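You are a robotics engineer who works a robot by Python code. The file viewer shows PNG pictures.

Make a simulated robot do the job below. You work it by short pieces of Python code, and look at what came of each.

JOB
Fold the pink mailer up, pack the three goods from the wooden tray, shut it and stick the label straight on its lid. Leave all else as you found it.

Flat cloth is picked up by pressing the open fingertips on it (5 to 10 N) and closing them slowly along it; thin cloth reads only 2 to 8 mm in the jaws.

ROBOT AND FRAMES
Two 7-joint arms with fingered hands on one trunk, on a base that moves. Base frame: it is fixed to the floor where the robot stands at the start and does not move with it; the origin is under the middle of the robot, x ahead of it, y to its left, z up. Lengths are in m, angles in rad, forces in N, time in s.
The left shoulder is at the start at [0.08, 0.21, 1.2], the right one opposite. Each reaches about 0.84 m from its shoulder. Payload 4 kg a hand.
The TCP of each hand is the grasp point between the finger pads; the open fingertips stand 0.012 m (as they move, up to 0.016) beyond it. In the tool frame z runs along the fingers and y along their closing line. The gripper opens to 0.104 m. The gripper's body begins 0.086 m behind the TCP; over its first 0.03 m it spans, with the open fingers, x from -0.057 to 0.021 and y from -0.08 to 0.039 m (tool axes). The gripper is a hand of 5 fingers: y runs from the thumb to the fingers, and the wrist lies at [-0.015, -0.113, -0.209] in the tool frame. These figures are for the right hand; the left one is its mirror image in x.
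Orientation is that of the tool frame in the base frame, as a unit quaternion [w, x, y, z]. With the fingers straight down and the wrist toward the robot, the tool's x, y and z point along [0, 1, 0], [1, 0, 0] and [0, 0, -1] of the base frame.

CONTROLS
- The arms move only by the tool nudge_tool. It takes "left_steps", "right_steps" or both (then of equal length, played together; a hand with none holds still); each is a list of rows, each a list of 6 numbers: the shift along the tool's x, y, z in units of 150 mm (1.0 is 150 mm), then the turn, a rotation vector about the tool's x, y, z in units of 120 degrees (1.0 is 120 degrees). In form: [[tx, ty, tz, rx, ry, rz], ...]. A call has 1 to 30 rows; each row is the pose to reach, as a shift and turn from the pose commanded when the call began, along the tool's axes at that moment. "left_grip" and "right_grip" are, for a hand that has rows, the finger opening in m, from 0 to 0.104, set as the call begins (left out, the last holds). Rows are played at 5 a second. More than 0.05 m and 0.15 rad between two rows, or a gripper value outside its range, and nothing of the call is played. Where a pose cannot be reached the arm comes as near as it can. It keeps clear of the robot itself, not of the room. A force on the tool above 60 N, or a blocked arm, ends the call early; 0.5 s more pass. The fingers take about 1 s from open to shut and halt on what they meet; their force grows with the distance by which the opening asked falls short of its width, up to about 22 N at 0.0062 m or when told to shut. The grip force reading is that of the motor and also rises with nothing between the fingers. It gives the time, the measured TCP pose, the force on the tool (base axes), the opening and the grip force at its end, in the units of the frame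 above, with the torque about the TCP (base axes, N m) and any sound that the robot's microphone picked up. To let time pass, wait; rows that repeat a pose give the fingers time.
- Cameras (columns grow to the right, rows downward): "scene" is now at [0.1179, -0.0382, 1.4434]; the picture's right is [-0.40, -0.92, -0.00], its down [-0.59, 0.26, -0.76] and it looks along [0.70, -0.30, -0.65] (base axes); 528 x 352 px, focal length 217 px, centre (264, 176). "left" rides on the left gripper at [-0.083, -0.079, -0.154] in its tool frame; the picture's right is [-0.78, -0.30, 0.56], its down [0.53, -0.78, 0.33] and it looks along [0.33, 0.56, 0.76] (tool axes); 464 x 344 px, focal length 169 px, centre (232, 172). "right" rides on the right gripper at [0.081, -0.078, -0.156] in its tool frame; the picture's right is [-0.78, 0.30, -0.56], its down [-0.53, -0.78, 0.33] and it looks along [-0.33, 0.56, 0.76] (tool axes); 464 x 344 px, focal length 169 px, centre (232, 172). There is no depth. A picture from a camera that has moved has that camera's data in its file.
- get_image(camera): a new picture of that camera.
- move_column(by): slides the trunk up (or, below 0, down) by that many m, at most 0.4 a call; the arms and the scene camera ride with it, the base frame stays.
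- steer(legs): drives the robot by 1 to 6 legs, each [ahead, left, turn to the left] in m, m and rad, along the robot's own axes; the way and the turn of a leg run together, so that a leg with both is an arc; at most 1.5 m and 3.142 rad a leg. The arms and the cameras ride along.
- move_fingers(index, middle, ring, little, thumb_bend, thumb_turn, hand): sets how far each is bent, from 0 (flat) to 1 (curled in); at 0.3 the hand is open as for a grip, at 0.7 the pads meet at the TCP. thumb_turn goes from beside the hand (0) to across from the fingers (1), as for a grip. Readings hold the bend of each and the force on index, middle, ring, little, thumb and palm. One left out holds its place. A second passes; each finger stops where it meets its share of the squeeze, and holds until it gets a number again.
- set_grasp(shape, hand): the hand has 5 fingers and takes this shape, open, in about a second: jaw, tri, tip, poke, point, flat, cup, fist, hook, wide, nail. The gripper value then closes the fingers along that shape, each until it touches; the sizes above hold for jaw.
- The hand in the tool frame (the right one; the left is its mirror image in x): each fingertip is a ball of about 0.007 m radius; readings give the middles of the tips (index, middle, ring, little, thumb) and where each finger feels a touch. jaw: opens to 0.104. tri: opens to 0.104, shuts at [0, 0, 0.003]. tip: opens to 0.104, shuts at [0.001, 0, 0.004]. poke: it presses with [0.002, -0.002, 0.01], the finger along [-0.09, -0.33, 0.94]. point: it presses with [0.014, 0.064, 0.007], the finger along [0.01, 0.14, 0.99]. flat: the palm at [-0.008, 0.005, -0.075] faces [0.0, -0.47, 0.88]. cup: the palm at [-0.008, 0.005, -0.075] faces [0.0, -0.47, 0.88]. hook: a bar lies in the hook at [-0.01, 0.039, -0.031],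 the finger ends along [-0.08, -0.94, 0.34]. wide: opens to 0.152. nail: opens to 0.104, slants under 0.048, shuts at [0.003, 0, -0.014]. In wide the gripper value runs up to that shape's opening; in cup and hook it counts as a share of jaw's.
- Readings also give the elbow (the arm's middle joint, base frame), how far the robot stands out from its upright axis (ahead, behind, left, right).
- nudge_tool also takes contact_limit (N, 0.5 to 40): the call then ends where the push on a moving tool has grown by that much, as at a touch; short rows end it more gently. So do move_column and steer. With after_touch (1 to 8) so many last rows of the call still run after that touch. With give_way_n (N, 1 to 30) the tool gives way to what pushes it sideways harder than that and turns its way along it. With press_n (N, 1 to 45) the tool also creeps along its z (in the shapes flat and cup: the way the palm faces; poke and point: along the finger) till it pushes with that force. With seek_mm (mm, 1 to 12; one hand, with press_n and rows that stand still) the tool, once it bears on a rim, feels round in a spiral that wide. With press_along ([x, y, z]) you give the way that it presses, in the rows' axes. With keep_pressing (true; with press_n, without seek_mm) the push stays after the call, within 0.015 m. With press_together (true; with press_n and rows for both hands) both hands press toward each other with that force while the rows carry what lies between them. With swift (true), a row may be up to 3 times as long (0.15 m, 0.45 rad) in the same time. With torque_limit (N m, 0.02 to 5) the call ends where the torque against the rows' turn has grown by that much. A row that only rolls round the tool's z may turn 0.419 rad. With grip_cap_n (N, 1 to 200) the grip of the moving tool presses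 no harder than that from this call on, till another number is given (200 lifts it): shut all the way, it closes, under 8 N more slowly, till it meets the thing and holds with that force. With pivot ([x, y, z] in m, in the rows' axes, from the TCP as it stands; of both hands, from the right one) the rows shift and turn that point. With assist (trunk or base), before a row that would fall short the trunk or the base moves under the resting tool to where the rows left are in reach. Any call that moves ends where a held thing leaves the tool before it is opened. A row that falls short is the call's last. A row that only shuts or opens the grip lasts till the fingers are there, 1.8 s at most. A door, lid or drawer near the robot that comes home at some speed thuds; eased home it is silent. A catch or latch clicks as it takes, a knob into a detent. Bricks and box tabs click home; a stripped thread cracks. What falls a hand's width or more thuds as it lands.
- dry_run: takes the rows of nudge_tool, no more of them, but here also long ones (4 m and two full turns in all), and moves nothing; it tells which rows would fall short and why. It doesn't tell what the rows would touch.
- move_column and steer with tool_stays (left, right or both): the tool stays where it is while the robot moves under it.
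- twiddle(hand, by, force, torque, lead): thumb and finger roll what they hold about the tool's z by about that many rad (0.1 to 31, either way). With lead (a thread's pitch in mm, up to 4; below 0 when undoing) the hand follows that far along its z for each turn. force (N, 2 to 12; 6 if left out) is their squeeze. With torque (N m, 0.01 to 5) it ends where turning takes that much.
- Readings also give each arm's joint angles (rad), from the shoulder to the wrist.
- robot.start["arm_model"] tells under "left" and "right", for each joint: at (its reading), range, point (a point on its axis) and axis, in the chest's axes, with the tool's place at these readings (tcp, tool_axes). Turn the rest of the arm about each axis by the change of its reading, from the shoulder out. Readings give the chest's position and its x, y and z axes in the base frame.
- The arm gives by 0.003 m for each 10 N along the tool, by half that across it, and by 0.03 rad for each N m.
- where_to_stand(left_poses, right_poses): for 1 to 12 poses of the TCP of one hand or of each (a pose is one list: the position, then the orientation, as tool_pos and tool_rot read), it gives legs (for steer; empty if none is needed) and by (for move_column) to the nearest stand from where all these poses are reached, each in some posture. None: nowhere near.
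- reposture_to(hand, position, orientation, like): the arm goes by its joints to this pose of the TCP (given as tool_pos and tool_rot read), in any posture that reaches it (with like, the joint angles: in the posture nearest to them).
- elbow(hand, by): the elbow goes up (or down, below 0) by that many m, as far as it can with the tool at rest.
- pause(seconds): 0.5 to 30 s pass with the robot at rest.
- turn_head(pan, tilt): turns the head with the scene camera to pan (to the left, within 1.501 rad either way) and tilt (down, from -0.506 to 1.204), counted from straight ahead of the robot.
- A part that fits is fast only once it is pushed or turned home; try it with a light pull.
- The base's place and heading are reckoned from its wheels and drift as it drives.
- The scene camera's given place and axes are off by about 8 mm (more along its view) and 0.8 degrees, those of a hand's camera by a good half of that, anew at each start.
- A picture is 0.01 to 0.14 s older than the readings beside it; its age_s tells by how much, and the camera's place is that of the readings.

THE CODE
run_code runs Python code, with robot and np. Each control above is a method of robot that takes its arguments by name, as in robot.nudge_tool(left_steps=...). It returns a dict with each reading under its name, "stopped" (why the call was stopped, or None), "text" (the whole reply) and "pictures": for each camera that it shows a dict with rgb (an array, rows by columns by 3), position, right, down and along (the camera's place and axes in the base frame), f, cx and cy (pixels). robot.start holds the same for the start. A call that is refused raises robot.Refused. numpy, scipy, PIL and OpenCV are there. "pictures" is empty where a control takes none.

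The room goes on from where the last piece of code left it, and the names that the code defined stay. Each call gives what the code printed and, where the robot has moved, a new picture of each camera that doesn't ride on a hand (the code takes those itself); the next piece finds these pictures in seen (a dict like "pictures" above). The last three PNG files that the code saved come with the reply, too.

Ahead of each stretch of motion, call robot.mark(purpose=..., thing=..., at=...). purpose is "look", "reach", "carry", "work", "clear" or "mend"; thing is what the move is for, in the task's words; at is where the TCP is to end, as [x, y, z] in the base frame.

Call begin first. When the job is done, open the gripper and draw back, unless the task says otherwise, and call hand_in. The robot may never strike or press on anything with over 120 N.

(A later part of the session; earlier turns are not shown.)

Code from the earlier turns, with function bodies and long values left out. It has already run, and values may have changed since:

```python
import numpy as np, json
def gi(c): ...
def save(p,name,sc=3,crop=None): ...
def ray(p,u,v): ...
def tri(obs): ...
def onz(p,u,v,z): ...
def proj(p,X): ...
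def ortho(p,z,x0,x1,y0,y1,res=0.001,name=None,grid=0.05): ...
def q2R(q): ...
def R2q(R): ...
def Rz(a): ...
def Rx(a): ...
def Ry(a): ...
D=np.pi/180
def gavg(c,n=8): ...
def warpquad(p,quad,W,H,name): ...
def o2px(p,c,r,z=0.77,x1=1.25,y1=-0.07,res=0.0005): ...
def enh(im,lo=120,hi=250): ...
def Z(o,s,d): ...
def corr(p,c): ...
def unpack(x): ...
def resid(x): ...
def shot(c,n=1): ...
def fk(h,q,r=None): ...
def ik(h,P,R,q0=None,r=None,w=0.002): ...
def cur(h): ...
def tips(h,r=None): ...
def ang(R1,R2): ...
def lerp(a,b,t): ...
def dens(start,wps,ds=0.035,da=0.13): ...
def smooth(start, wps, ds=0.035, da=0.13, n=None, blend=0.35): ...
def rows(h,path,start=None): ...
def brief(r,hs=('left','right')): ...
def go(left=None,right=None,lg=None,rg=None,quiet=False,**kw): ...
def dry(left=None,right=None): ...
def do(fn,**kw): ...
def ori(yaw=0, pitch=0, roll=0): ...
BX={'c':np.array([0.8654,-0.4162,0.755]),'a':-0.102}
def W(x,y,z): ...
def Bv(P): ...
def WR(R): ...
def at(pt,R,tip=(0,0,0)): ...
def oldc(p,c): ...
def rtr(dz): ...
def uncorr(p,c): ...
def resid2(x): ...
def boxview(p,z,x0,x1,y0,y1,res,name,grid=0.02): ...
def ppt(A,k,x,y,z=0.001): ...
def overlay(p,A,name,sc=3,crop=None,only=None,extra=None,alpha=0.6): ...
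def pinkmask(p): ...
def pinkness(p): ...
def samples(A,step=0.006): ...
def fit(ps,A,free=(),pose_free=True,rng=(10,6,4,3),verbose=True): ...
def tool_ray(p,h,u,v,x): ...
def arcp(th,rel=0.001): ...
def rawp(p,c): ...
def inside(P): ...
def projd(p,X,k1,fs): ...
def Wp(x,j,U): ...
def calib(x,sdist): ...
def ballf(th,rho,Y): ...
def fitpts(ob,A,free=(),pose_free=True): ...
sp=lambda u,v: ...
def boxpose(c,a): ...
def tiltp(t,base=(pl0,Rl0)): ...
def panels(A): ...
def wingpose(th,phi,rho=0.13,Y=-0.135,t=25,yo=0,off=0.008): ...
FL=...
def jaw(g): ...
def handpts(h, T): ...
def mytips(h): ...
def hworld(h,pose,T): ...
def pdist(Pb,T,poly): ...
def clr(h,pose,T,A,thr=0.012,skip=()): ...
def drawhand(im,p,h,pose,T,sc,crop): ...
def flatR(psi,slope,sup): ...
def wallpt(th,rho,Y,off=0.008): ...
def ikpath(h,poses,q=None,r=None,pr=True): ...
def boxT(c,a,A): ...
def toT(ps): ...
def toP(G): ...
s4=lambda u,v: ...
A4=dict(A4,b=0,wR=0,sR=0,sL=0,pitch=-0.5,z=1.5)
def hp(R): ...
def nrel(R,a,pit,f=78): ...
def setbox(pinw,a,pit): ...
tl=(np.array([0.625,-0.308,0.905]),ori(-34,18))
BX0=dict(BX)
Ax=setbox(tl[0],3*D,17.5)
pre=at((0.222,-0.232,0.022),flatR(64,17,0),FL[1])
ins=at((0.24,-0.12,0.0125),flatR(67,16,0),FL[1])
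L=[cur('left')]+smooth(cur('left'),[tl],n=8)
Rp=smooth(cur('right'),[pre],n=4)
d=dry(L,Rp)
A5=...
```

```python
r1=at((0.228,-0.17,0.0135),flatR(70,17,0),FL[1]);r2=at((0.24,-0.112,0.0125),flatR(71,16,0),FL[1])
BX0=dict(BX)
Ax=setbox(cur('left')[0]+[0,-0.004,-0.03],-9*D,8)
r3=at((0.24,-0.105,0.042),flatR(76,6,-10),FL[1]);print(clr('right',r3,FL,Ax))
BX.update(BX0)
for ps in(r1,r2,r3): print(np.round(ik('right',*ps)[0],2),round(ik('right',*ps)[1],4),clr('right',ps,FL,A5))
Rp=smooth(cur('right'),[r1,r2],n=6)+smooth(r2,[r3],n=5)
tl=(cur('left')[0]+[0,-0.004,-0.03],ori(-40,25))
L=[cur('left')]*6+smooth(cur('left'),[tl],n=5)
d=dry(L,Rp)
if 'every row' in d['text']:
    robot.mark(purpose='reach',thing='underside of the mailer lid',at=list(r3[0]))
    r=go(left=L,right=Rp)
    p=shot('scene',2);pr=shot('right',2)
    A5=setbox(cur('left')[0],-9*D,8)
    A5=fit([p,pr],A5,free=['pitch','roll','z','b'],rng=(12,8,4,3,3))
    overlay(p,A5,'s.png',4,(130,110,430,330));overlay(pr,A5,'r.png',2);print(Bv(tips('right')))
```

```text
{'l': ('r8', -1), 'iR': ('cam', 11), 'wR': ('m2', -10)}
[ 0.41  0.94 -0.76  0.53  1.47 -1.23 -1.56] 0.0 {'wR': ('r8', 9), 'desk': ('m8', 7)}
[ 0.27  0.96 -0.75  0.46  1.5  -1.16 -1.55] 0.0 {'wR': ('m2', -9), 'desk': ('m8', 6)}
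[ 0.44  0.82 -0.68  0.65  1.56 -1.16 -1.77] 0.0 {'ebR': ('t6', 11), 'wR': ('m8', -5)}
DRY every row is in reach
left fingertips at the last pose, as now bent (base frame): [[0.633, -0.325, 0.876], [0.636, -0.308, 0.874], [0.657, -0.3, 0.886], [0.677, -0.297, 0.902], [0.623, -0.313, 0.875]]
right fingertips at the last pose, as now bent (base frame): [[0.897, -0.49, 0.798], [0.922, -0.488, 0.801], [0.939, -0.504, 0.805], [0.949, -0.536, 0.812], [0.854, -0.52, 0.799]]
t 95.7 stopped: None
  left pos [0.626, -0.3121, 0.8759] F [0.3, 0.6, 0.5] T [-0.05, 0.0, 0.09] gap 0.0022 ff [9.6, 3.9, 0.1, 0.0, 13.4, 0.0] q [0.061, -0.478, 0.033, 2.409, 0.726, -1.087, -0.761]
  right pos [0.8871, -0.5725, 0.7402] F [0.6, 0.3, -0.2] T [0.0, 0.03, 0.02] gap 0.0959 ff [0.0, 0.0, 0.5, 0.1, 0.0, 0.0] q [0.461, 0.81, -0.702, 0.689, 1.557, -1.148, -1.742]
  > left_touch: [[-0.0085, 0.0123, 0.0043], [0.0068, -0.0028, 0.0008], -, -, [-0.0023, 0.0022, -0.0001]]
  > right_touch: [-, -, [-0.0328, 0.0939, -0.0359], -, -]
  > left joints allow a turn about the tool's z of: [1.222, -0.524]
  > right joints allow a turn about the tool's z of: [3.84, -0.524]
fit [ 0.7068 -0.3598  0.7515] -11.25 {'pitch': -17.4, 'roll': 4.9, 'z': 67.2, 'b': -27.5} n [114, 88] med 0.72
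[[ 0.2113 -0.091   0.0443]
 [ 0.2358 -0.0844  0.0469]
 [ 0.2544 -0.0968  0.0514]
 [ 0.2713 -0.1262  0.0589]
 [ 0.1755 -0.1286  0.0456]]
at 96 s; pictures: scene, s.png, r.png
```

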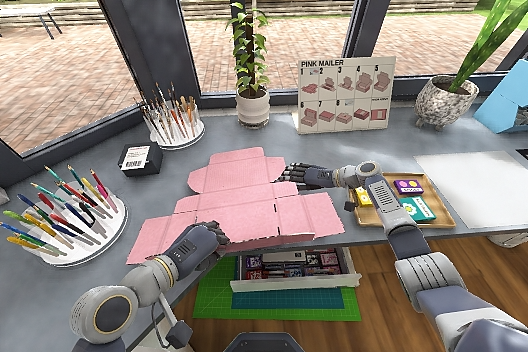

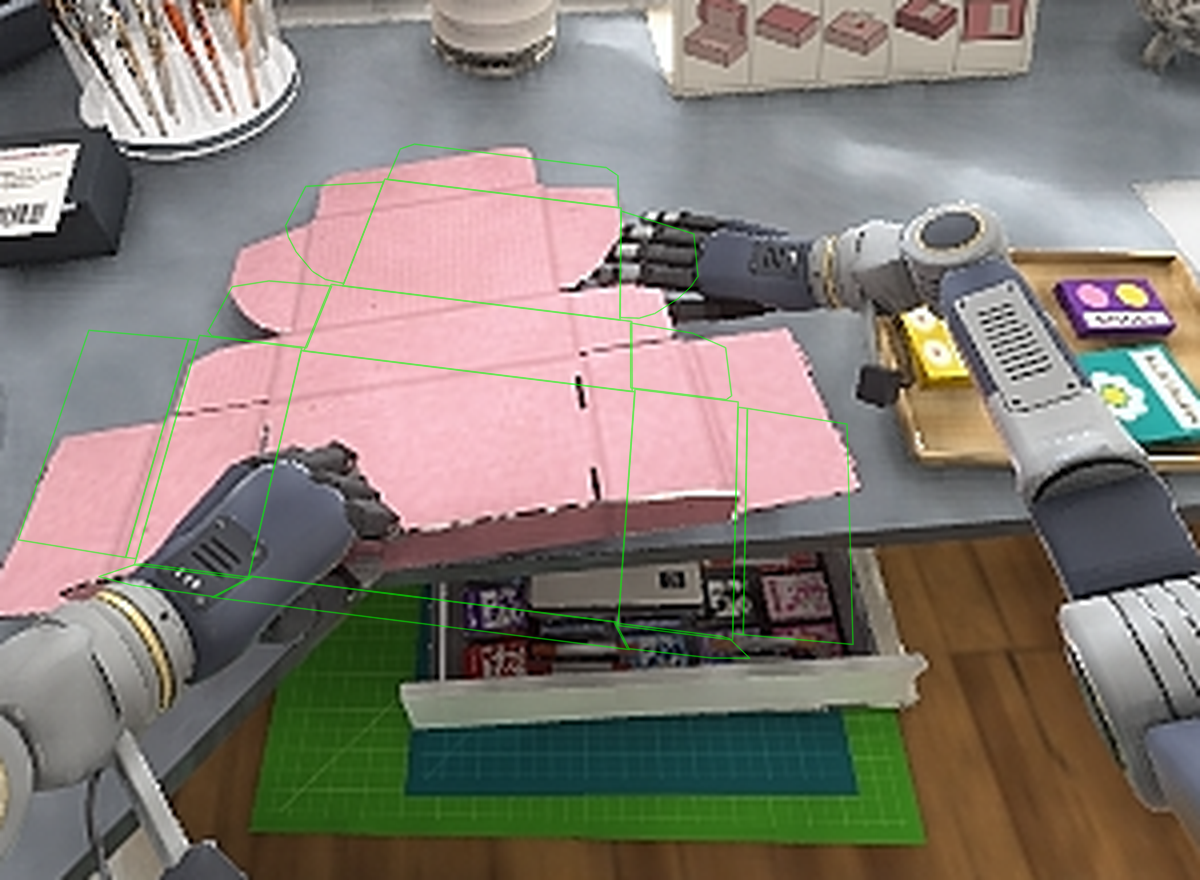

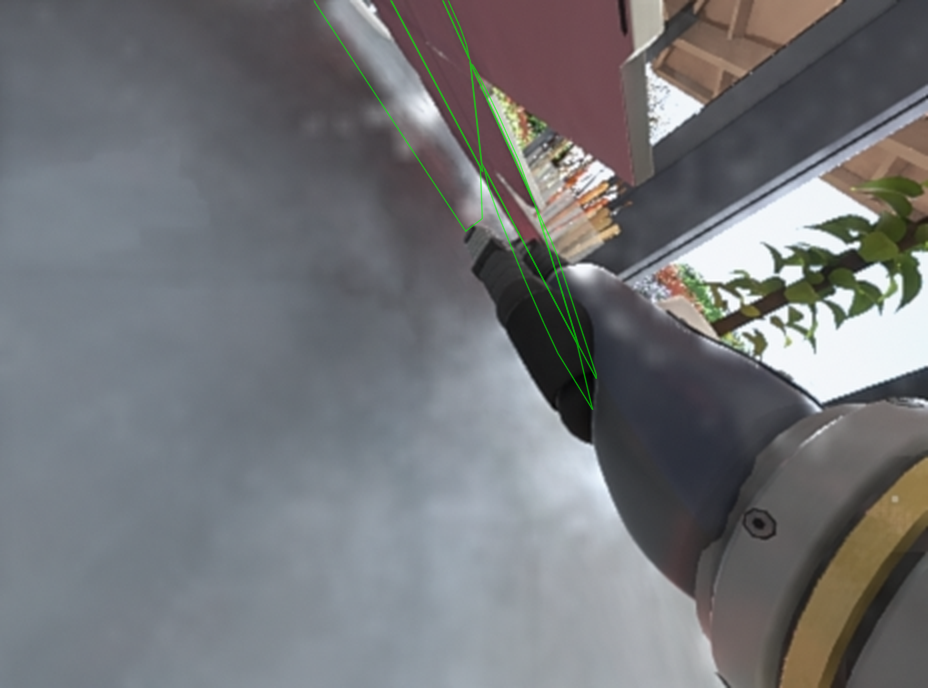

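```python
p=shot('scene',4);pr=shot('right',3);pl=shot('left',3)
ob=[(p,'iR',(-.0745,-.281),s4(859,488)),(p,'iR',(.0745,-.281),s4(789,330)),(p,'iL',(.0745,.281),s4(64,438)),(p,'wR',(.284,-.18),s4(613,189)),(p,'wL',(.284,.18),s4(238,248)),(p,'ebR',(.0825,-.194),s4(674,338)),(p,'ebL',(.0825,.194),s4(173,413)),(p,'l',(.311,-.11),s4(540,185)),(p,'l',(.311,.11),s4(315,219)),(pr,'iR',(.0745,-.281),np.array([640,183])/2)]
A5=setbox(cur('left')[0],0,10);A5.update(roll=-8)
A5=fitpts(ob,A5,free=['pitch','roll','z'])
A5=fit([p,pl],A5,free=['pitch','roll','z','b','wR','sR','sL'],rng=(3,3))
im=overlay(p,A5,'s.png',4,(110,110,410,330));overlay(pl,A5,'l.png',2);overlay(pr,A5,'r.png',2)
print('wing',[np.round(ppt(A5,'wR',x,-.18),3) for x in(.223,.284)],'left wing',ppt(A5,'wL',.284,.18),'tuck',ppt(A5,'t',.378,.1),'flapL',ppt(A5,'iL',.075,.281))
print(Bv(tips('right')),clr('right',cur('right'),mytips('right'),A5,0.02),nrel(cur('left')[1],BX['a'],A5['pitch']))
G=boxT(BX['c'],BX['a'],A5);print((np.linalg.inv(G)@np.r_[cur('left')[0],1])[:3])
```

```text
fitpts [ 0.7143 -0.3346  0.7515] -0.41 {'pitch': 11.0, 'roll': -6.8, 'z': 79.6} [-0.8  1.9 -0.9  0.6 -0.9 -0.2  0.2  0.7  0.5  0.  -1.3  0.9 -0.   0.1
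 -0.4  0.3  0.1  0.3  0.5  0.3]
fit [ 0.7109 -0.3381  0.7515] 0.21 {'pitch': 9.5, 'roll': -6.9, 'z': 80.6, 'b': 1.8, 'wR': -2.0, 'sR': 2.2, 'sL': 2.2} n [335, 165] med 0.33
wing [array([ 0.224, -0.178,  0.068]), array([ 0.284, -0.178,  0.06 ])] left wing [0.2777 0.1796 0.0197] tuck [0.3724 0.1005 0.0166] flapL [0.0696 0.2797 0.0418]
[[ 0.1849 -0.1528  0.0443]
 [ 0.2102 -0.1512  0.0469]
 [ 0.226  -0.1671  0.0514]
 [ 0.2367 -0.1992  0.0589]
 [ 0.1423 -0.1825  0.0456]] {'wR': ('r7', 5)} [42.5 16.6]
[-0.0908  0.0227  0.0322]
at 96 s; pictures: s.png, l.png, r.png
```

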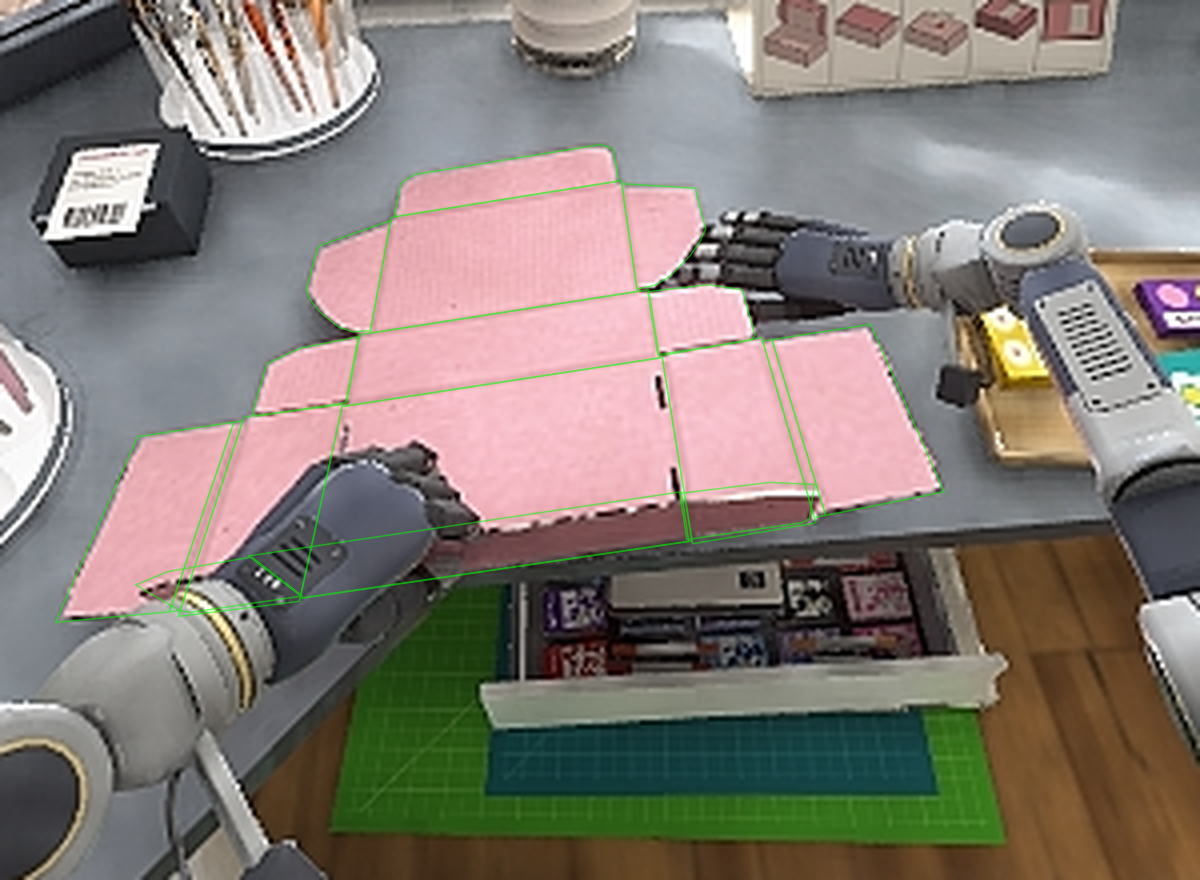

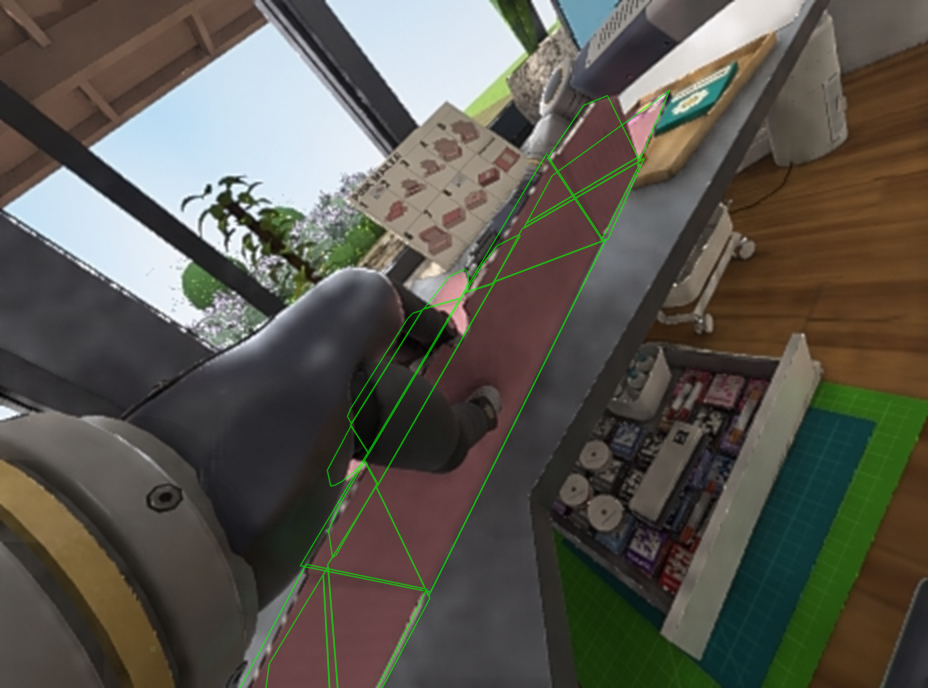

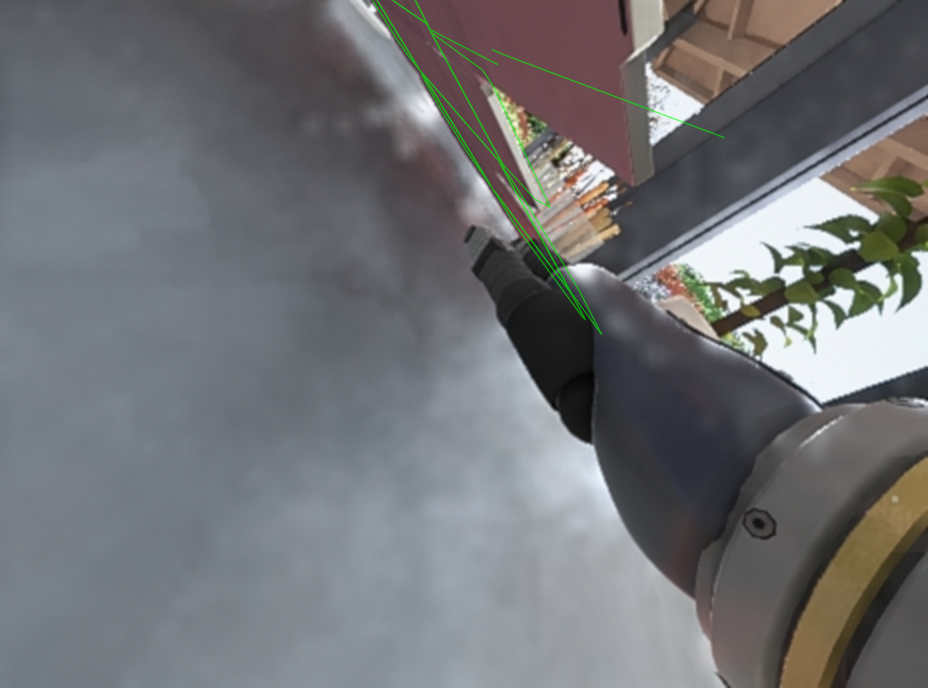

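```python
BX0=dict(BX)
tl=(np.array([0.626,-0.314,0.790]),ori(-40,35))
BX['c']=np.array([0.7126,-0.352,0.7515]);BX['a']=-10*D
r3=at((0.243,-0.13,0.042),flatR(78,6,-14),FL[1]);print(ik('right',*r3)[:2],clr('right',r3,FL,dict(f=78,b=17),0.02),clr('right',r3,FL,dict(f=78,pitch=-8,z=12),0.02))
C,Rr,N=hworld('right',r3,FL);print(N[-1],C[-1],C[-2])
BX.update(BX0)
Rp=smooth(cur('right'),[r3],n=5)
L=[cur('left')]*2+smooth(cur('left'),[tl],n=8)
d=dry(L,Rp)
if 'every row' in d['text']:
    robot.mark(purpose='carry',thing='mailer: front end down on the desk, lid resting on the right fingers',at=list(tl[0]))
    r=go(left=L,right=Rp)
    p=shot('scene',3);pr=shot('right',2);pl=shot('left',2)
    save(p,'s.png',4,(110,110,410,330));save(pr,'r.png',2);print(r['right_touch'])
```

```text
(array([ 0.4447,  0.8891, -0.6564,  0.503 ,  1.6117, -1.1956, -1.9414]), np.float64(2.388645386020893e-05)) {'l': ('m8', 12), 'wR': ('r5', -9)} {'l': ('m8', 10), 'wR': ('m6', -9)}
cam [ 0.7509 -0.6955  0.8409] [ 0.8152 -0.7712  0.8901]
DRY every row is in reach
left fingertips at the last pose, as now bent (base frame): [[0.634, -0.327, 0.794], [0.634, -0.307, 0.788], [0.655, -0.3, 0.803], [0.673, -0.296, 0.82], [0.621, -0.316, 0.789]]
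right fingertips at the last pose, as now bent (base frame): [[0.904, -0.524, 0.795], [0.929, -0.521, 0.8], [0.944, -0.536, 0.805], [0.956, -0.568, 0.813], [0.861, -0.555, 0.794]]
t 98.2 stopped: None
  left pos [0.6268, -0.3141, 0.7895] F [0.5, -0.2, 1.1] T [0.08, -0.01, -0.01] gap 0.0015 ff [6.1, 8.3, 0.0, 0.0, 13.7, 0.0] q [0.002, -0.651, 0.094, 2.063, 1.33, -0.707, -1.443]
  right pos [0.9017, -0.6062, 0.7415] F [0.4, -0.3, -0.4] T [-0.05, -0.02, 0.01] gap 0.0959 ff [0.0, 0.6, 0.0, 0.0, 0.0, 0.0] q [0.442, 0.89, -0.648, 0.508, 1.607, -1.203, -1.936]
  > left_touch: [[-0.0091, 0.0113, 0.0041], [0.0088, -0.0025, 0.001], -, -, [-0.0028, 0.0028, 0.0003]]
  > right_touch: [-, [-0.0115, 0.1088, -0.0252], -, -, -]
  > left joints allow a turn about the tool's z of: [1.745, -0.524]
  > right joints allow a turn about the tool's z of: [3.84, -0.349]
[None, [-0.0115, 0.1088, -0.0252], None, None, None]
at 98 s; pictures: scene, s.png, r.png
```

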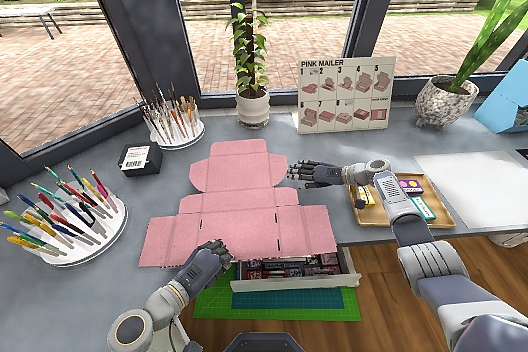

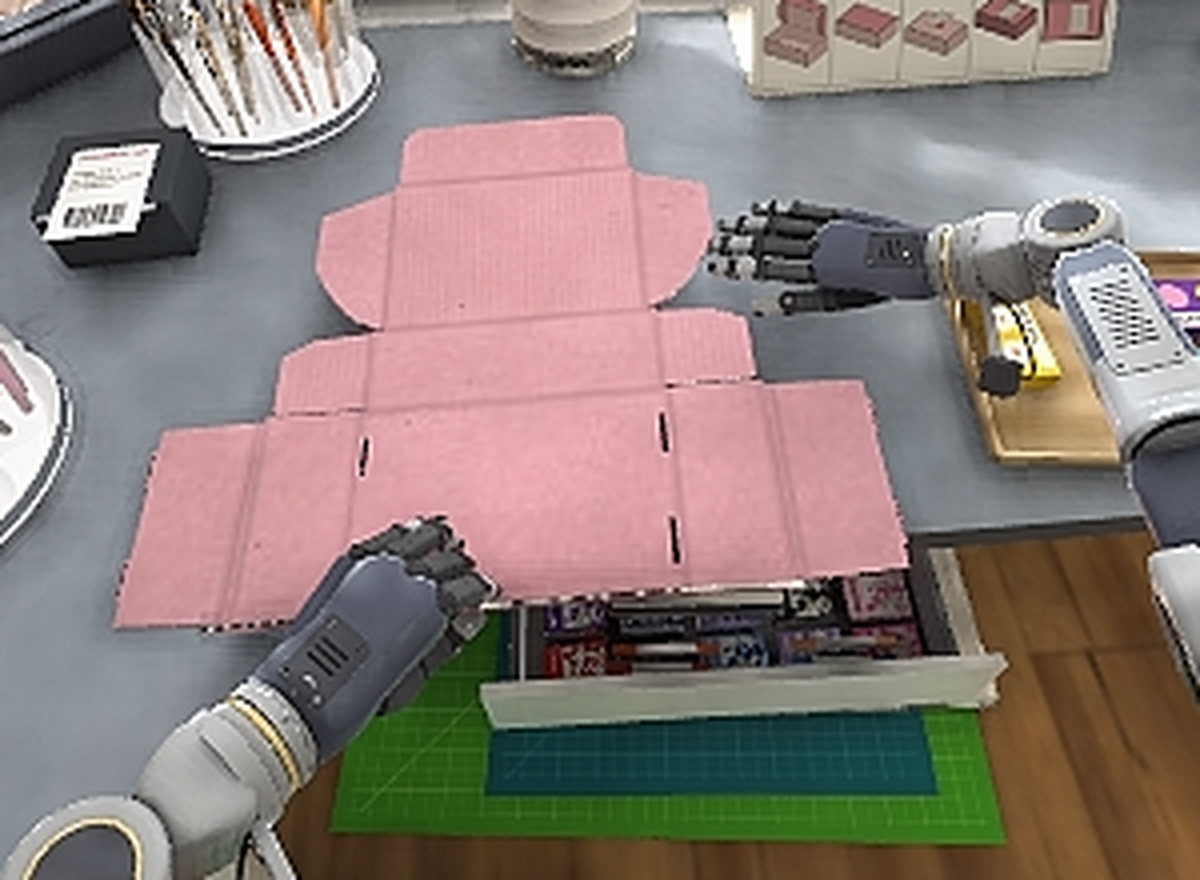

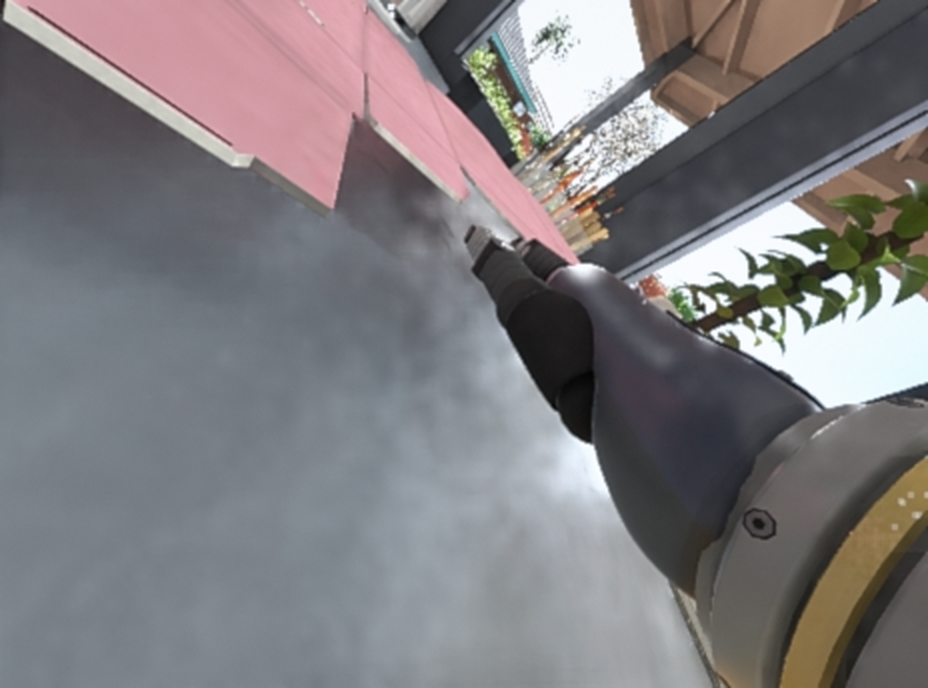

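```python
s4b=lambda u,v:np.array([110+u/4,110+v/4])
ob=[(p,'iR',(-.0745,-.281),s4b(907,568)),(p,'iR',(.0745,-.281),s4b(862,381)),(p,'iL',(.0745,.281),s4b(163,434)),(p,'iL',(-.0745,.281),s4b(114,627)),(p,'wR',(.284,-.18),s4b(705,183)),(p,'wL',(.284,.18),s4b(322,216)),(p,'ebR',(.0825,-.194),s4b(756,377)),(p,'ebL',(.0825,.194),s4b(274,413)),(p,'l',(.311,-.11),s4b(630,170)),(p,'l',(.311,.11),s4b(398,186)),(pr,'iR',(.0745,-.281),np.array([333,209])/2)]
A6=fitpts(ob,dict(f=78,pitch=-8,roll=0,z=12),free=['pitch','roll','z'])
A6=fit([p,pr],A6,free=['pitch','roll','z','b','wR','sR','sL'],rng=(3,3))
overlay(p,A6,'s.png',4,(110,110,410,330));overlay(pr,A6,'r.png',2)
print('wing',[np.round(ppt(A6,'wR',x,-.18),3) for x in(.223,.284)],'front',[np.round(ppt(A6,'base',-.079,y),4) for y in(.12,0,-.12)],'flapL',ppt(A6,'iL',-.075,.281))
print(Bv(tips('right')),clr('right',cur('right'),mytips('right'),A6,0.03))
for X,Y,z,psi,sl in[(0.228,-0.135,0.05,70,6),(0.232,-0.125,0.052,70,6),(0.232,-0.125,0.052,72,10),(0.232,-0.125,0.052,68,8)]:
    ps=at((X,Y,z),flatR(psi,sl,-16),FL[1]);q,e,J=ik('right',*ps);print(np.round(q,2),round(e,4),clr('right',ps,FL,A6,0.02),clr('right',ps,FL,dict(f=78,b=22),0.02))
```

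```text
fitpts [ 0.7183 -0.3398  0.7515] -1.16 {'pitch': -6.9, 'roll': -3.3, 'z': 18.8} [ 0.4  1.1  0.2 -0.3  0.2 -0.6 -0.1  0.3  0.3  0.5  0.2 -0.3 -1.   0.5
 -0.4  0.4 -0.1 -0.3  0.4  0.2  0.2  0.1]
fit [ 0.7168 -0.3436  0.7515] -0.45 {'pitch': -6.4, 'roll': -3.2, 'z': 20.9, 'b': 2.3, 'wR': -6.6, 'sR': -0.3, 'sL': 3.8} n [413, 167] med 0.47
wing [array([ 0.221, -0.179,  0.055]), array([ 0.281, -0.179,  0.064])] front [array([-0.0779,  0.1199,  0.0064]), array([-0.0786,  0.0001,  0.0131]), array([-0.0794, -0.1198,  0.0197])] flapL [-0.0741  0.2809  0.0083]
[[ 0.1892 -0.178   0.0449]
 [ 0.2146 -0.1743  0.0487]
 [ 0.231  -0.1916  0.0558]
 [ 0.2419 -0.2219  0.0635]
 [ 0.148  -0.2095  0.0439]] {'ebR': ('t8', 12), 'wR': ('m8', -3)}
[ 0.35  0.91 -0.64  0.48  1.62 -1.14 -1.94] 0.0 {'l': ('m8', 17), 'ebR': ('t7', 2), 'wR': ('r7', -8)} {'l': ('m8', 17), 'ebR': ('t8', 14), 'wR': ('i6', -8)}
[ 0.32  0.92 -0.64  0.48  1.62 -1.12 -1.93] 0.0 {'l': ('m8', 8), 'ebR': ('t7', 1), 'wR': ('m6', -9)} {'l': ('m8', 8), 'ebR': ('t7', 17), 'wR': ('r5', -9)}
[ 0.31  0.97 -0.68  0.46  1.58 -1.15 -1.89] 0.0 {'l': ('m8', 8), 'ebR': ('t7', 4), 'wR': ('i6', -9)} {'l': ('m8', 8), 'wR': ('l7', -8)}
[ 0.36  0.88 -0.68  0.6   1.56 -1.08 -1.82] 0.0 {'l': ('m8', 8), 'ebR': ('t7', -1), 'wR': ('m6', -8)} {'l': ('m8', 8), 'ebR': ('t7', 18), 'wR': ('l7', -8)}
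at 98 s; pictures: s.png, r.png
```

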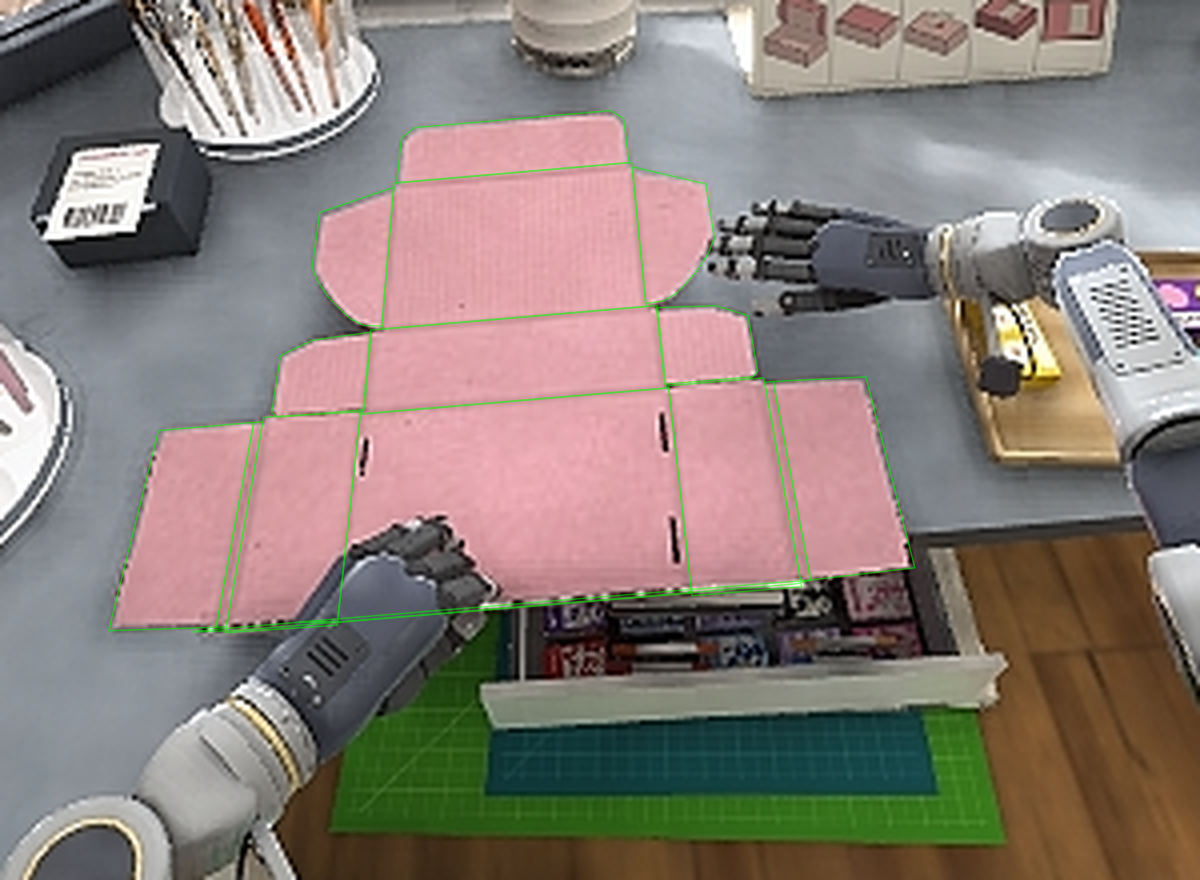

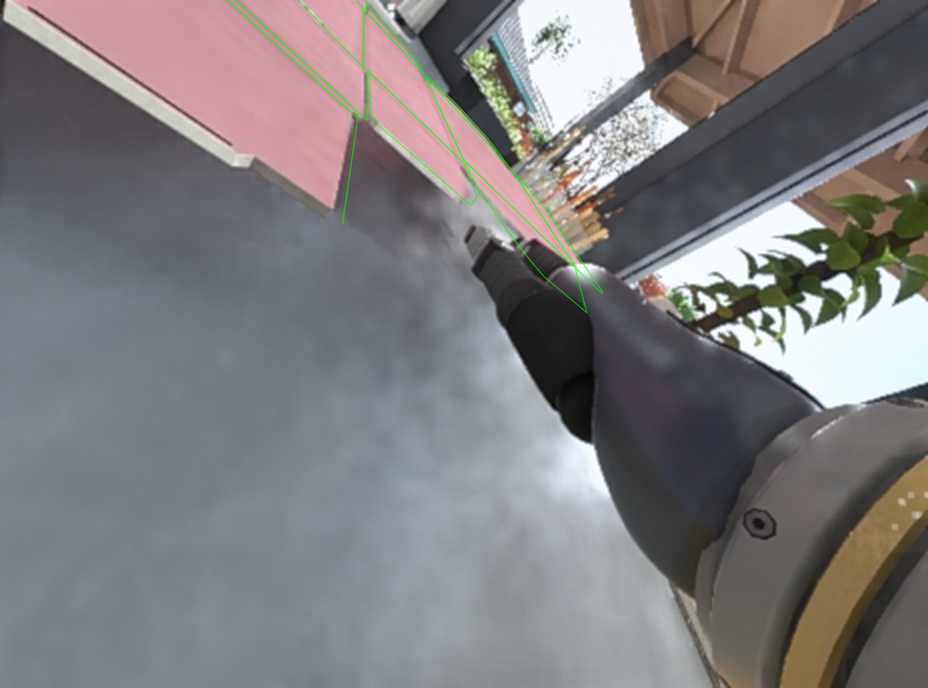

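```python
ps=at((0.229,-0.135,0.049),flatR(70,5,-13),FL[1]);print(ik('right',*ps)[:2])
P0,R0=cur('left')
L=[(P0+[0,0,-dz],R0) for dz in(0.004,0.007,0.0085,0.009,0.009,0.009,0.009)]
c0=cur('right');Rp=[lerp(c0,ps,t) for t in(0.03,0.1,0.25,0.45,0.65,0.85,1.0)]
d=dry(L,Rp)
if 'every row' in d['text']:
    robot.mark(purpose='reach',thing='underside of the mailer lid',at=list(ps[0]))
    r=go(left=L,right=Rp)
    p=shot('scene',3);pr=shot('right',2)
    A6=fit([p,pr],dict(A6,wR=0,roll=-1,z=14,pitch=-8),free=['pitch','roll','z','b','wR','sR','sL'],rng=(6,4,3,3))
    overlay(p,A6,'s.png',4,(110,110,410,330));overlay(pr,A6,'r.png',2);print(Bv(tips('right')))
```

```text
(array([ 0.3241,  0.9378, -0.6257,  0.4092,  1.6429, -1.167 , -1.9436]), np.float64(1.23079244669749e-05))
DRY every row is in reach
left fingertips at the last pose, as now bent (base frame): [[0.633, -0.328, 0.784], [0.634, -0.307, 0.779], [0.655, -0.301, 0.794], [0.673, -0.296, 0.811], [0.621, -0.317, 0.781]]
right fingertips at the last pose, as now bent (base frame): [[0.917, -0.484, 0.799], [0.942, -0.48, 0.802], [0.959, -0.497, 0.808], [0.971, -0.527, 0.816], [0.876, -0.516, 0.798]]
t 100.7 stopped: None
  left pos [0.6254, -0.3128, 0.7809] F [0.4, 0.3, 0.7] T [0.08, -0.07, 0.07] gap 0.0016 ff [8.1, 7.5, 0.1, 0.0, 14.8, 0.0] q [0.003, -0.651, 0.094, 2.033, 1.363, -0.7, -1.487]
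  right pos [0.9141, -0.5678, 0.7426] F [-0.6, -1.4, -1.2] T [-0.02, 0.0, -0.02] gap 0.0959 ff [0.0, 0.7, 0.0, 0.0, 0.0, 0.0] q [0.339, 0.922, -0.625, 0.449, 1.618, -1.169, -1.92]
  > left_touch: [[-0.0088, 0.01, 0.0047], [0.0068, -0.0028, 0.0017], -, -, [-0.0025, 0.0029, -0.0011]]
  > right_touch: [-, [-0.0113, 0.1059, -0.0296], -, -, -]
  > left joints allow a turn about the tool's z of: [1.92, -0.524]
  > right joints allow a turn about the tool's z of: [3.665, -0.175]
fit [ 0.7178 -0.3314  0.7515] 4.86 {'pitch': -10.8, 'roll': 0.5, 'z': 20.4, 'b': 2.6, 'wR': -6.9, 'sR': 0.1, 'sL': 1.4} n [414, 144] med 0.42
[[ 0.1844 -0.1699  0.0468]
 [ 0.2088 -0.1675  0.0515]
 [ 0.2253 -0.1866  0.0569]
 [ 0.2342 -0.2176  0.0642]
 [ 0.141  -0.1985  0.0459]]
at 101 s; pictures: scene, s.png, r.png
```

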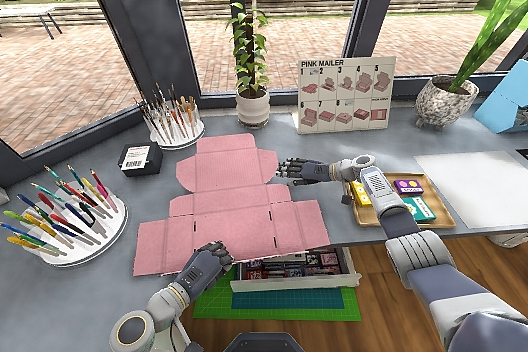

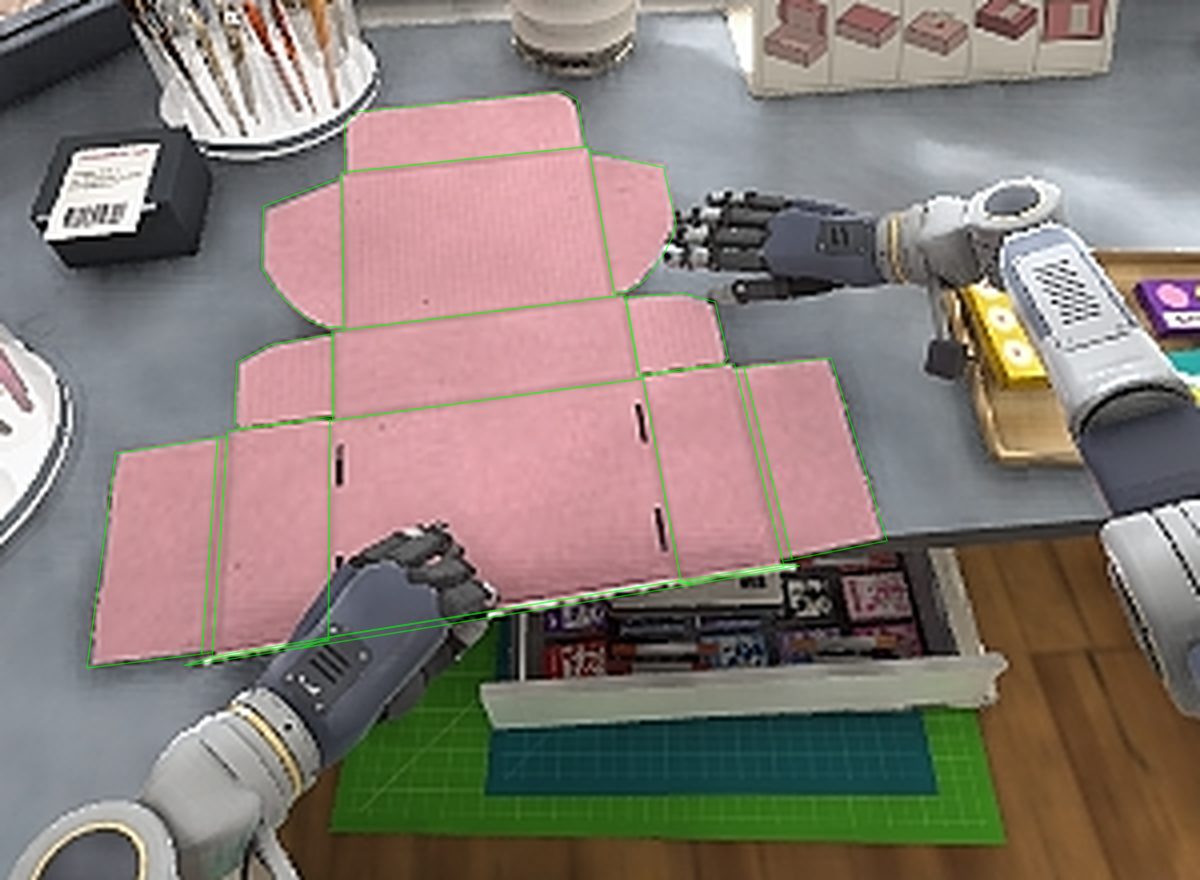

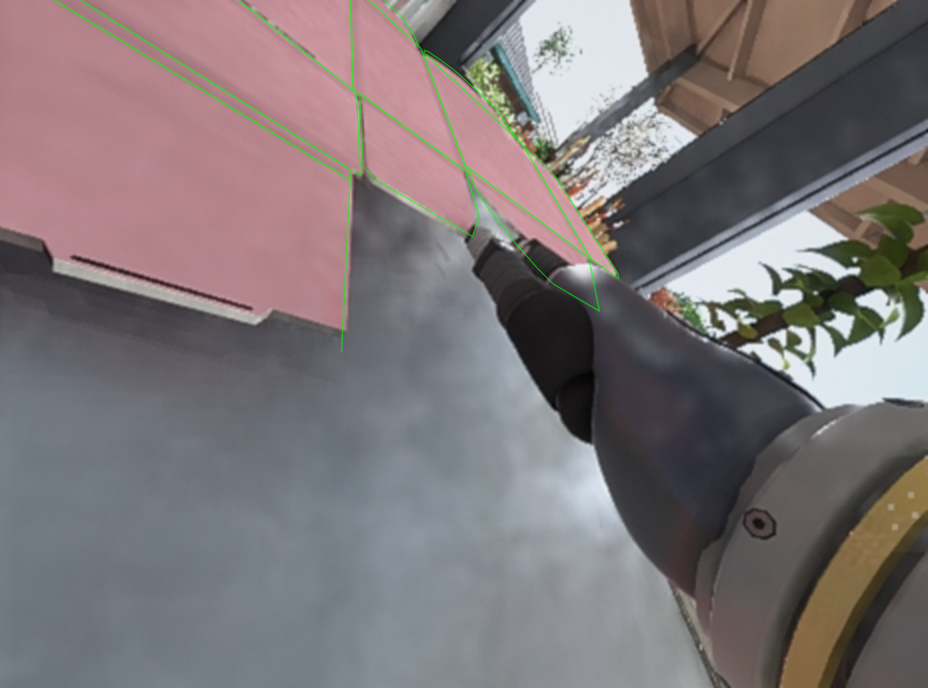

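```python
P0,R0=cur('left')
robot.mark(purpose='work',thing='mailer front wall, pressed onto the desk',at=list(P0+[0,0,-0.008]))
r=go(left=[(P0+[0,0,-dz],R0) for dz in(0.003,0.006,0.009,0.012)],contact_limit=4.5)
p=shot('scene',3);pr=shot('right',2)
A6=fit([p,pr],dict(A6),free=['pitch','roll','z','b','wR','sR','sL'],rng=(8,6,4,3,3))
overlay(p,A6,'s.png',4,(110,90,410,330));overlay(pr,A6,'r.png',2);print(Bv(tips('right')))
```

```text
t 101.8 stopped: stopped in row 3 (left hand): the force on the tool changed by as much as was asked; the commanded pose now lies on the row's line, as far along as the tool got
  left pos [0.6254, -0.3127, 0.7805] F [-0.1, -0.3, 1.6] T [0.07, -0.03, 0.05] gap 0.0016 ff [8.3, 7.4, 0.0, 0.1, 14.6, 0.1] q [0.003, -0.651, 0.096, 2.03, 1.368, -0.702, -1.491]
  right pos [0.9143, -0.5679, 0.7426] F [-0.3, 0.0, -1.2] T [-0.06, 0.02, 0.03] gap 0.0959 ff [0.0, 0.3, 0.5, 0.0, 0.1, 0.1] q [0.339, 0.922, -0.625, 0.449, 1.618, -1.169, -1.92]
  > left_touch: [[-0.009, 0.0123, 0.0048], [0.0068, -0.0021, 0.0018], -, -, [-0.0034, 0.0033, -0.0008]]
  > right_touch: [-, -, [-0.0284, 0.1042, -0.0251], -, -]
  > left joints allow a turn about the tool's z of: [1.92, -0.524]
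  > stopped in row 3 (left hand): the force on the tool changed by as much as was asked; the commanded pose now lies on the row's line, as far along as the tool got
fit [ 0.7179 -0.3315  0.7515] 4.73 {'pitch': -9.7, 'roll': 0.4, 'z': 19.0, 'b': 2.4, 'wR': -3.1, 'sR': 0.6, 'sL': 1.5} n [414, 140] med 0.41
[[ 0.1848 -0.1695  0.0467]
 [ 0.2112 -0.1698  0.046 ]
 [ 0.2269 -0.1849  0.0552]
 [ 0.2348 -0.2169  0.0642]
 [ 0.1415 -0.1982  0.046 ]]
at 102 s; pictures: scene, s.png, r.png
```

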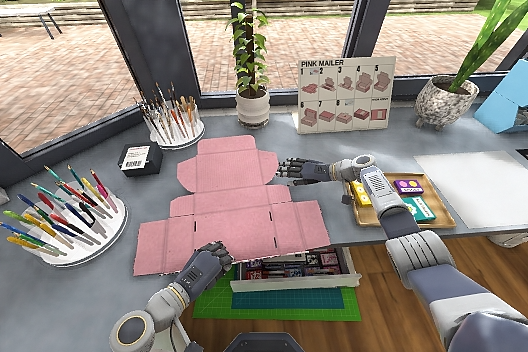

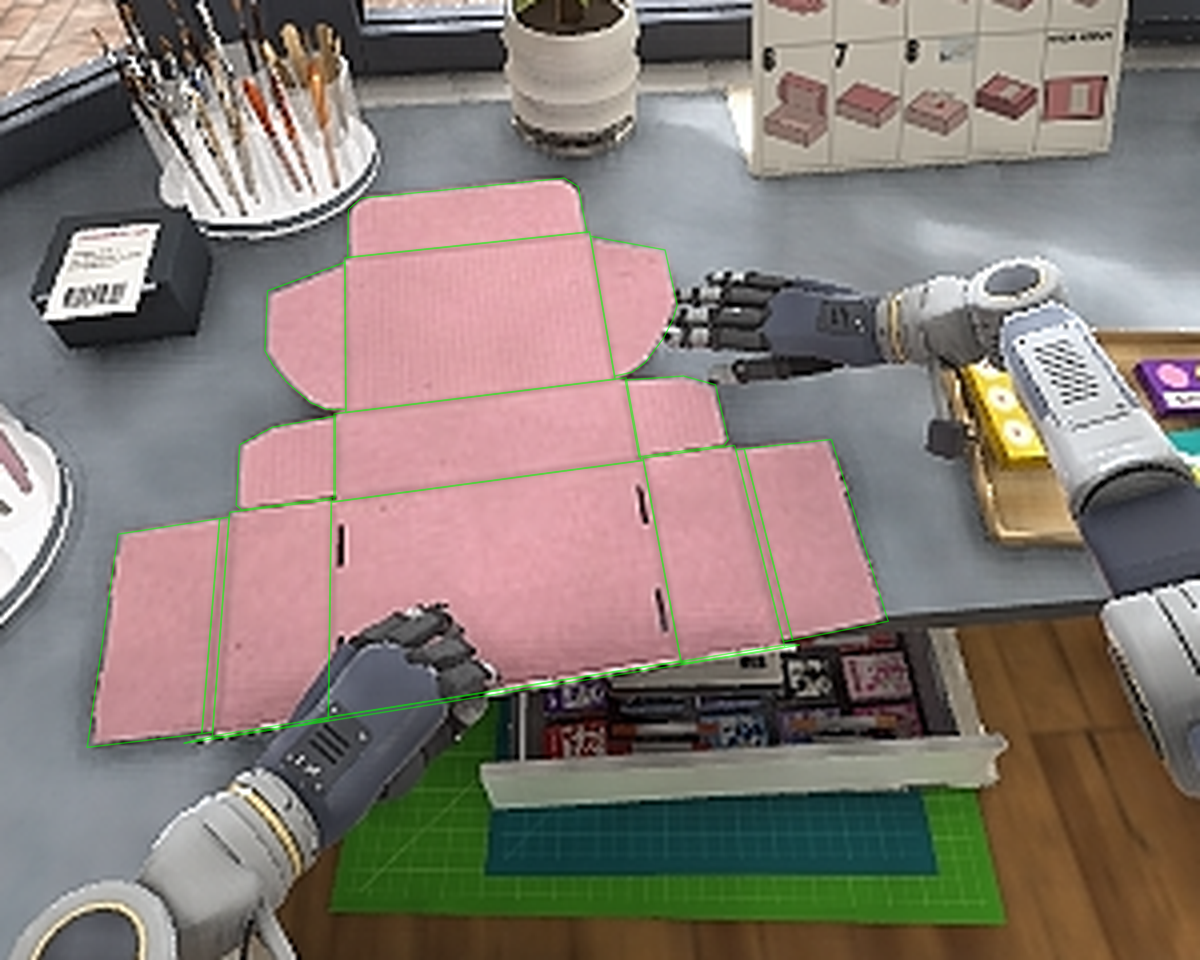

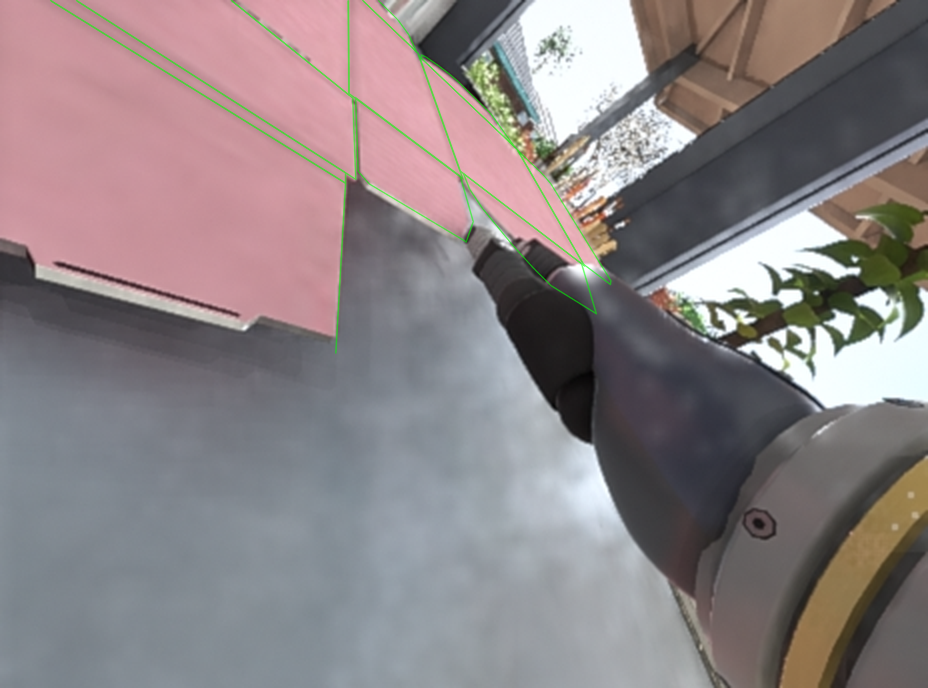

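```python
P0,R0=cur('left')
r=go(left=[(P0+[0,0,-0.0015],R0)]*3,press_n=6,press_along=list(R0.T@np.array([0,0,-1.])),keep_pressing=True)
print(r['text'][:1500])
p=shot('scene',3);pr=shot('right',2)
A6=fit([p,pr],dict(A6),free=['pitch','roll','z','b','wR','sR','sL'],rng=(8,6,4,3,3))
overlay(p,A6,'s.png',4,(110,90,410,330));overlay(pr,A6,'r.png',2);print(Bv(tips('right')))
```

```text
t 102.9 stopped: None
  left pos [0.626, -0.3132, 0.7791] F [0.4, 0.7, 5.4] T [0.07, -0.07, 0.03] gap 0.0017 ff [8.4, 8.8, 0.0, 0.0, 14.8, 0.0] q [0.003, -0.651, 0.096, 2.025, 1.379, -0.702, -1.503]
  right pos [0.9139, -0.568, 0.7426] F [0.2, -0.9, -0.6] T [-0.05, 0.03, -0.05] gap 0.0959 ff [0.1, 0.0, 0.5, 0.1, 0.1, 0.0] q [0.339, 0.922, -0.623, 0.447, 1.62, -1.169, -1.92]
  > left_mean force: [-0.07, 0.42, 6.39]
  > left_still pressing with: 6
  > left_touch: [[-0.0085, 0.0115, 0.005], [0.0072, -0.0023, 0.0025], -, -, [-0.0029, 0.0027, -0.0012]]
  > right_mean force: [-0.03, -0.28, -0.7]
  > right_touch: [-, -, [-0.0292, 0.1033, -0.0249], -, -]
  > left joints allow a turn about the tool's z of: [1.92, -0.524]
clock: 102.9
left_tool_pos: [0.626, -0.3132, 0.7791]
left_tool_rot: [0.274, 0.864, 0.403, 0.126]
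left_ft_force: [0.4, 0.7, 5.4]
left_mean force: [-0.07, 0.42, 6.39]
left_still pressing with: 6
left_wrist_torque: [0.07, -0.07, 0.03]
left_finger_gap: 0.0017
left_finger_force: 15.5
left_shape: fingers
left_bend: [0.62, 0.72, 0.63, 0.47, 0.77, 1.0]
left_finger forces: [8.4, 8.8, 0.0, 0.0, 14.8, 0.0]
left_fingertips: [[-0.007, 0.015, 0.0052], [0.0093, 0.0007, 0.0018], [0.0278, 0.0187, -0.0031], [0.0422, 0.0381, -0.0107], [-0.0071, -0.0006, -0.0006]]
left_touch: [[-0.0085, 0.0115, 0.005], [0.0072, -0.0023, 0.0025], -, -, [-0.0029, 0.0027, -0.0012]]
left_joint angles: [0.003, -0.651, 0.096, 2.025, 1.379, -0.702, -1.503]
left_elbow: [0.1755, -0.1639, 0.922]
right_tool_pos: [0.9139, -0.568, 0.7426]
right_tool_rot: [0.14, 0.142, 0.964, 0.174]
right_ft_force: [0.2, -0.9, -0.6]
right_mean force: [-0.03, -0.28, -0.7]
right_wrist_torque: [-0.05, 0.03, -0.05]
right_finger_gap: 0.0959
right_finger_force: 0.1
right_shape: flat
right_bend: [0.0, 0.01, 0.0, 0.0, 0.7, 0.0]
right_finger forces: [0.1, 0.0, 0.5, 0.1, 0.1, 0.0]
right_fingertips: [[0.0123, 0.0957, -0.0252], [-0.0113, 0.1029, -0.0156], [-0.033, 0.0972, -0.0236], [-0.0548, 0.0751, -0.0365], [0.0398, 0.0574, -0.047]]
right_touch: [-, -, [-0.0292, 0.1033, -0.0249], -, -]
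right_joint angles: [0.339, 0.922, -0.623, 0.447, 1.62, -1.169, -1.92]
right_elbow: [0.5434, -0.7024, 0.9563]
left joints allow a turn about the tool's z of: [1.92, -0.5
fit [ 0.7181 -0.3322  0.7515] 4.78 {'pitch': -10.7, 'roll': 0.8, 'z': 18.5, 'b': 1.9, 'wR': -3.7, 'sR': 1.1, 'sL': 1.9} n [418, 134] med 0.38
[[ 0.1845 -0.1692  0.047 ]
 [ 0.211  -0.1697  0.0463]
 [ 0.2258 -0.1855  0.0561]
 [ 0.2342 -0.217   0.0642]
 [ 0.1411 -0.1977  0.0462]]
at 103 s; pictures: scene, s.png, r.png
```

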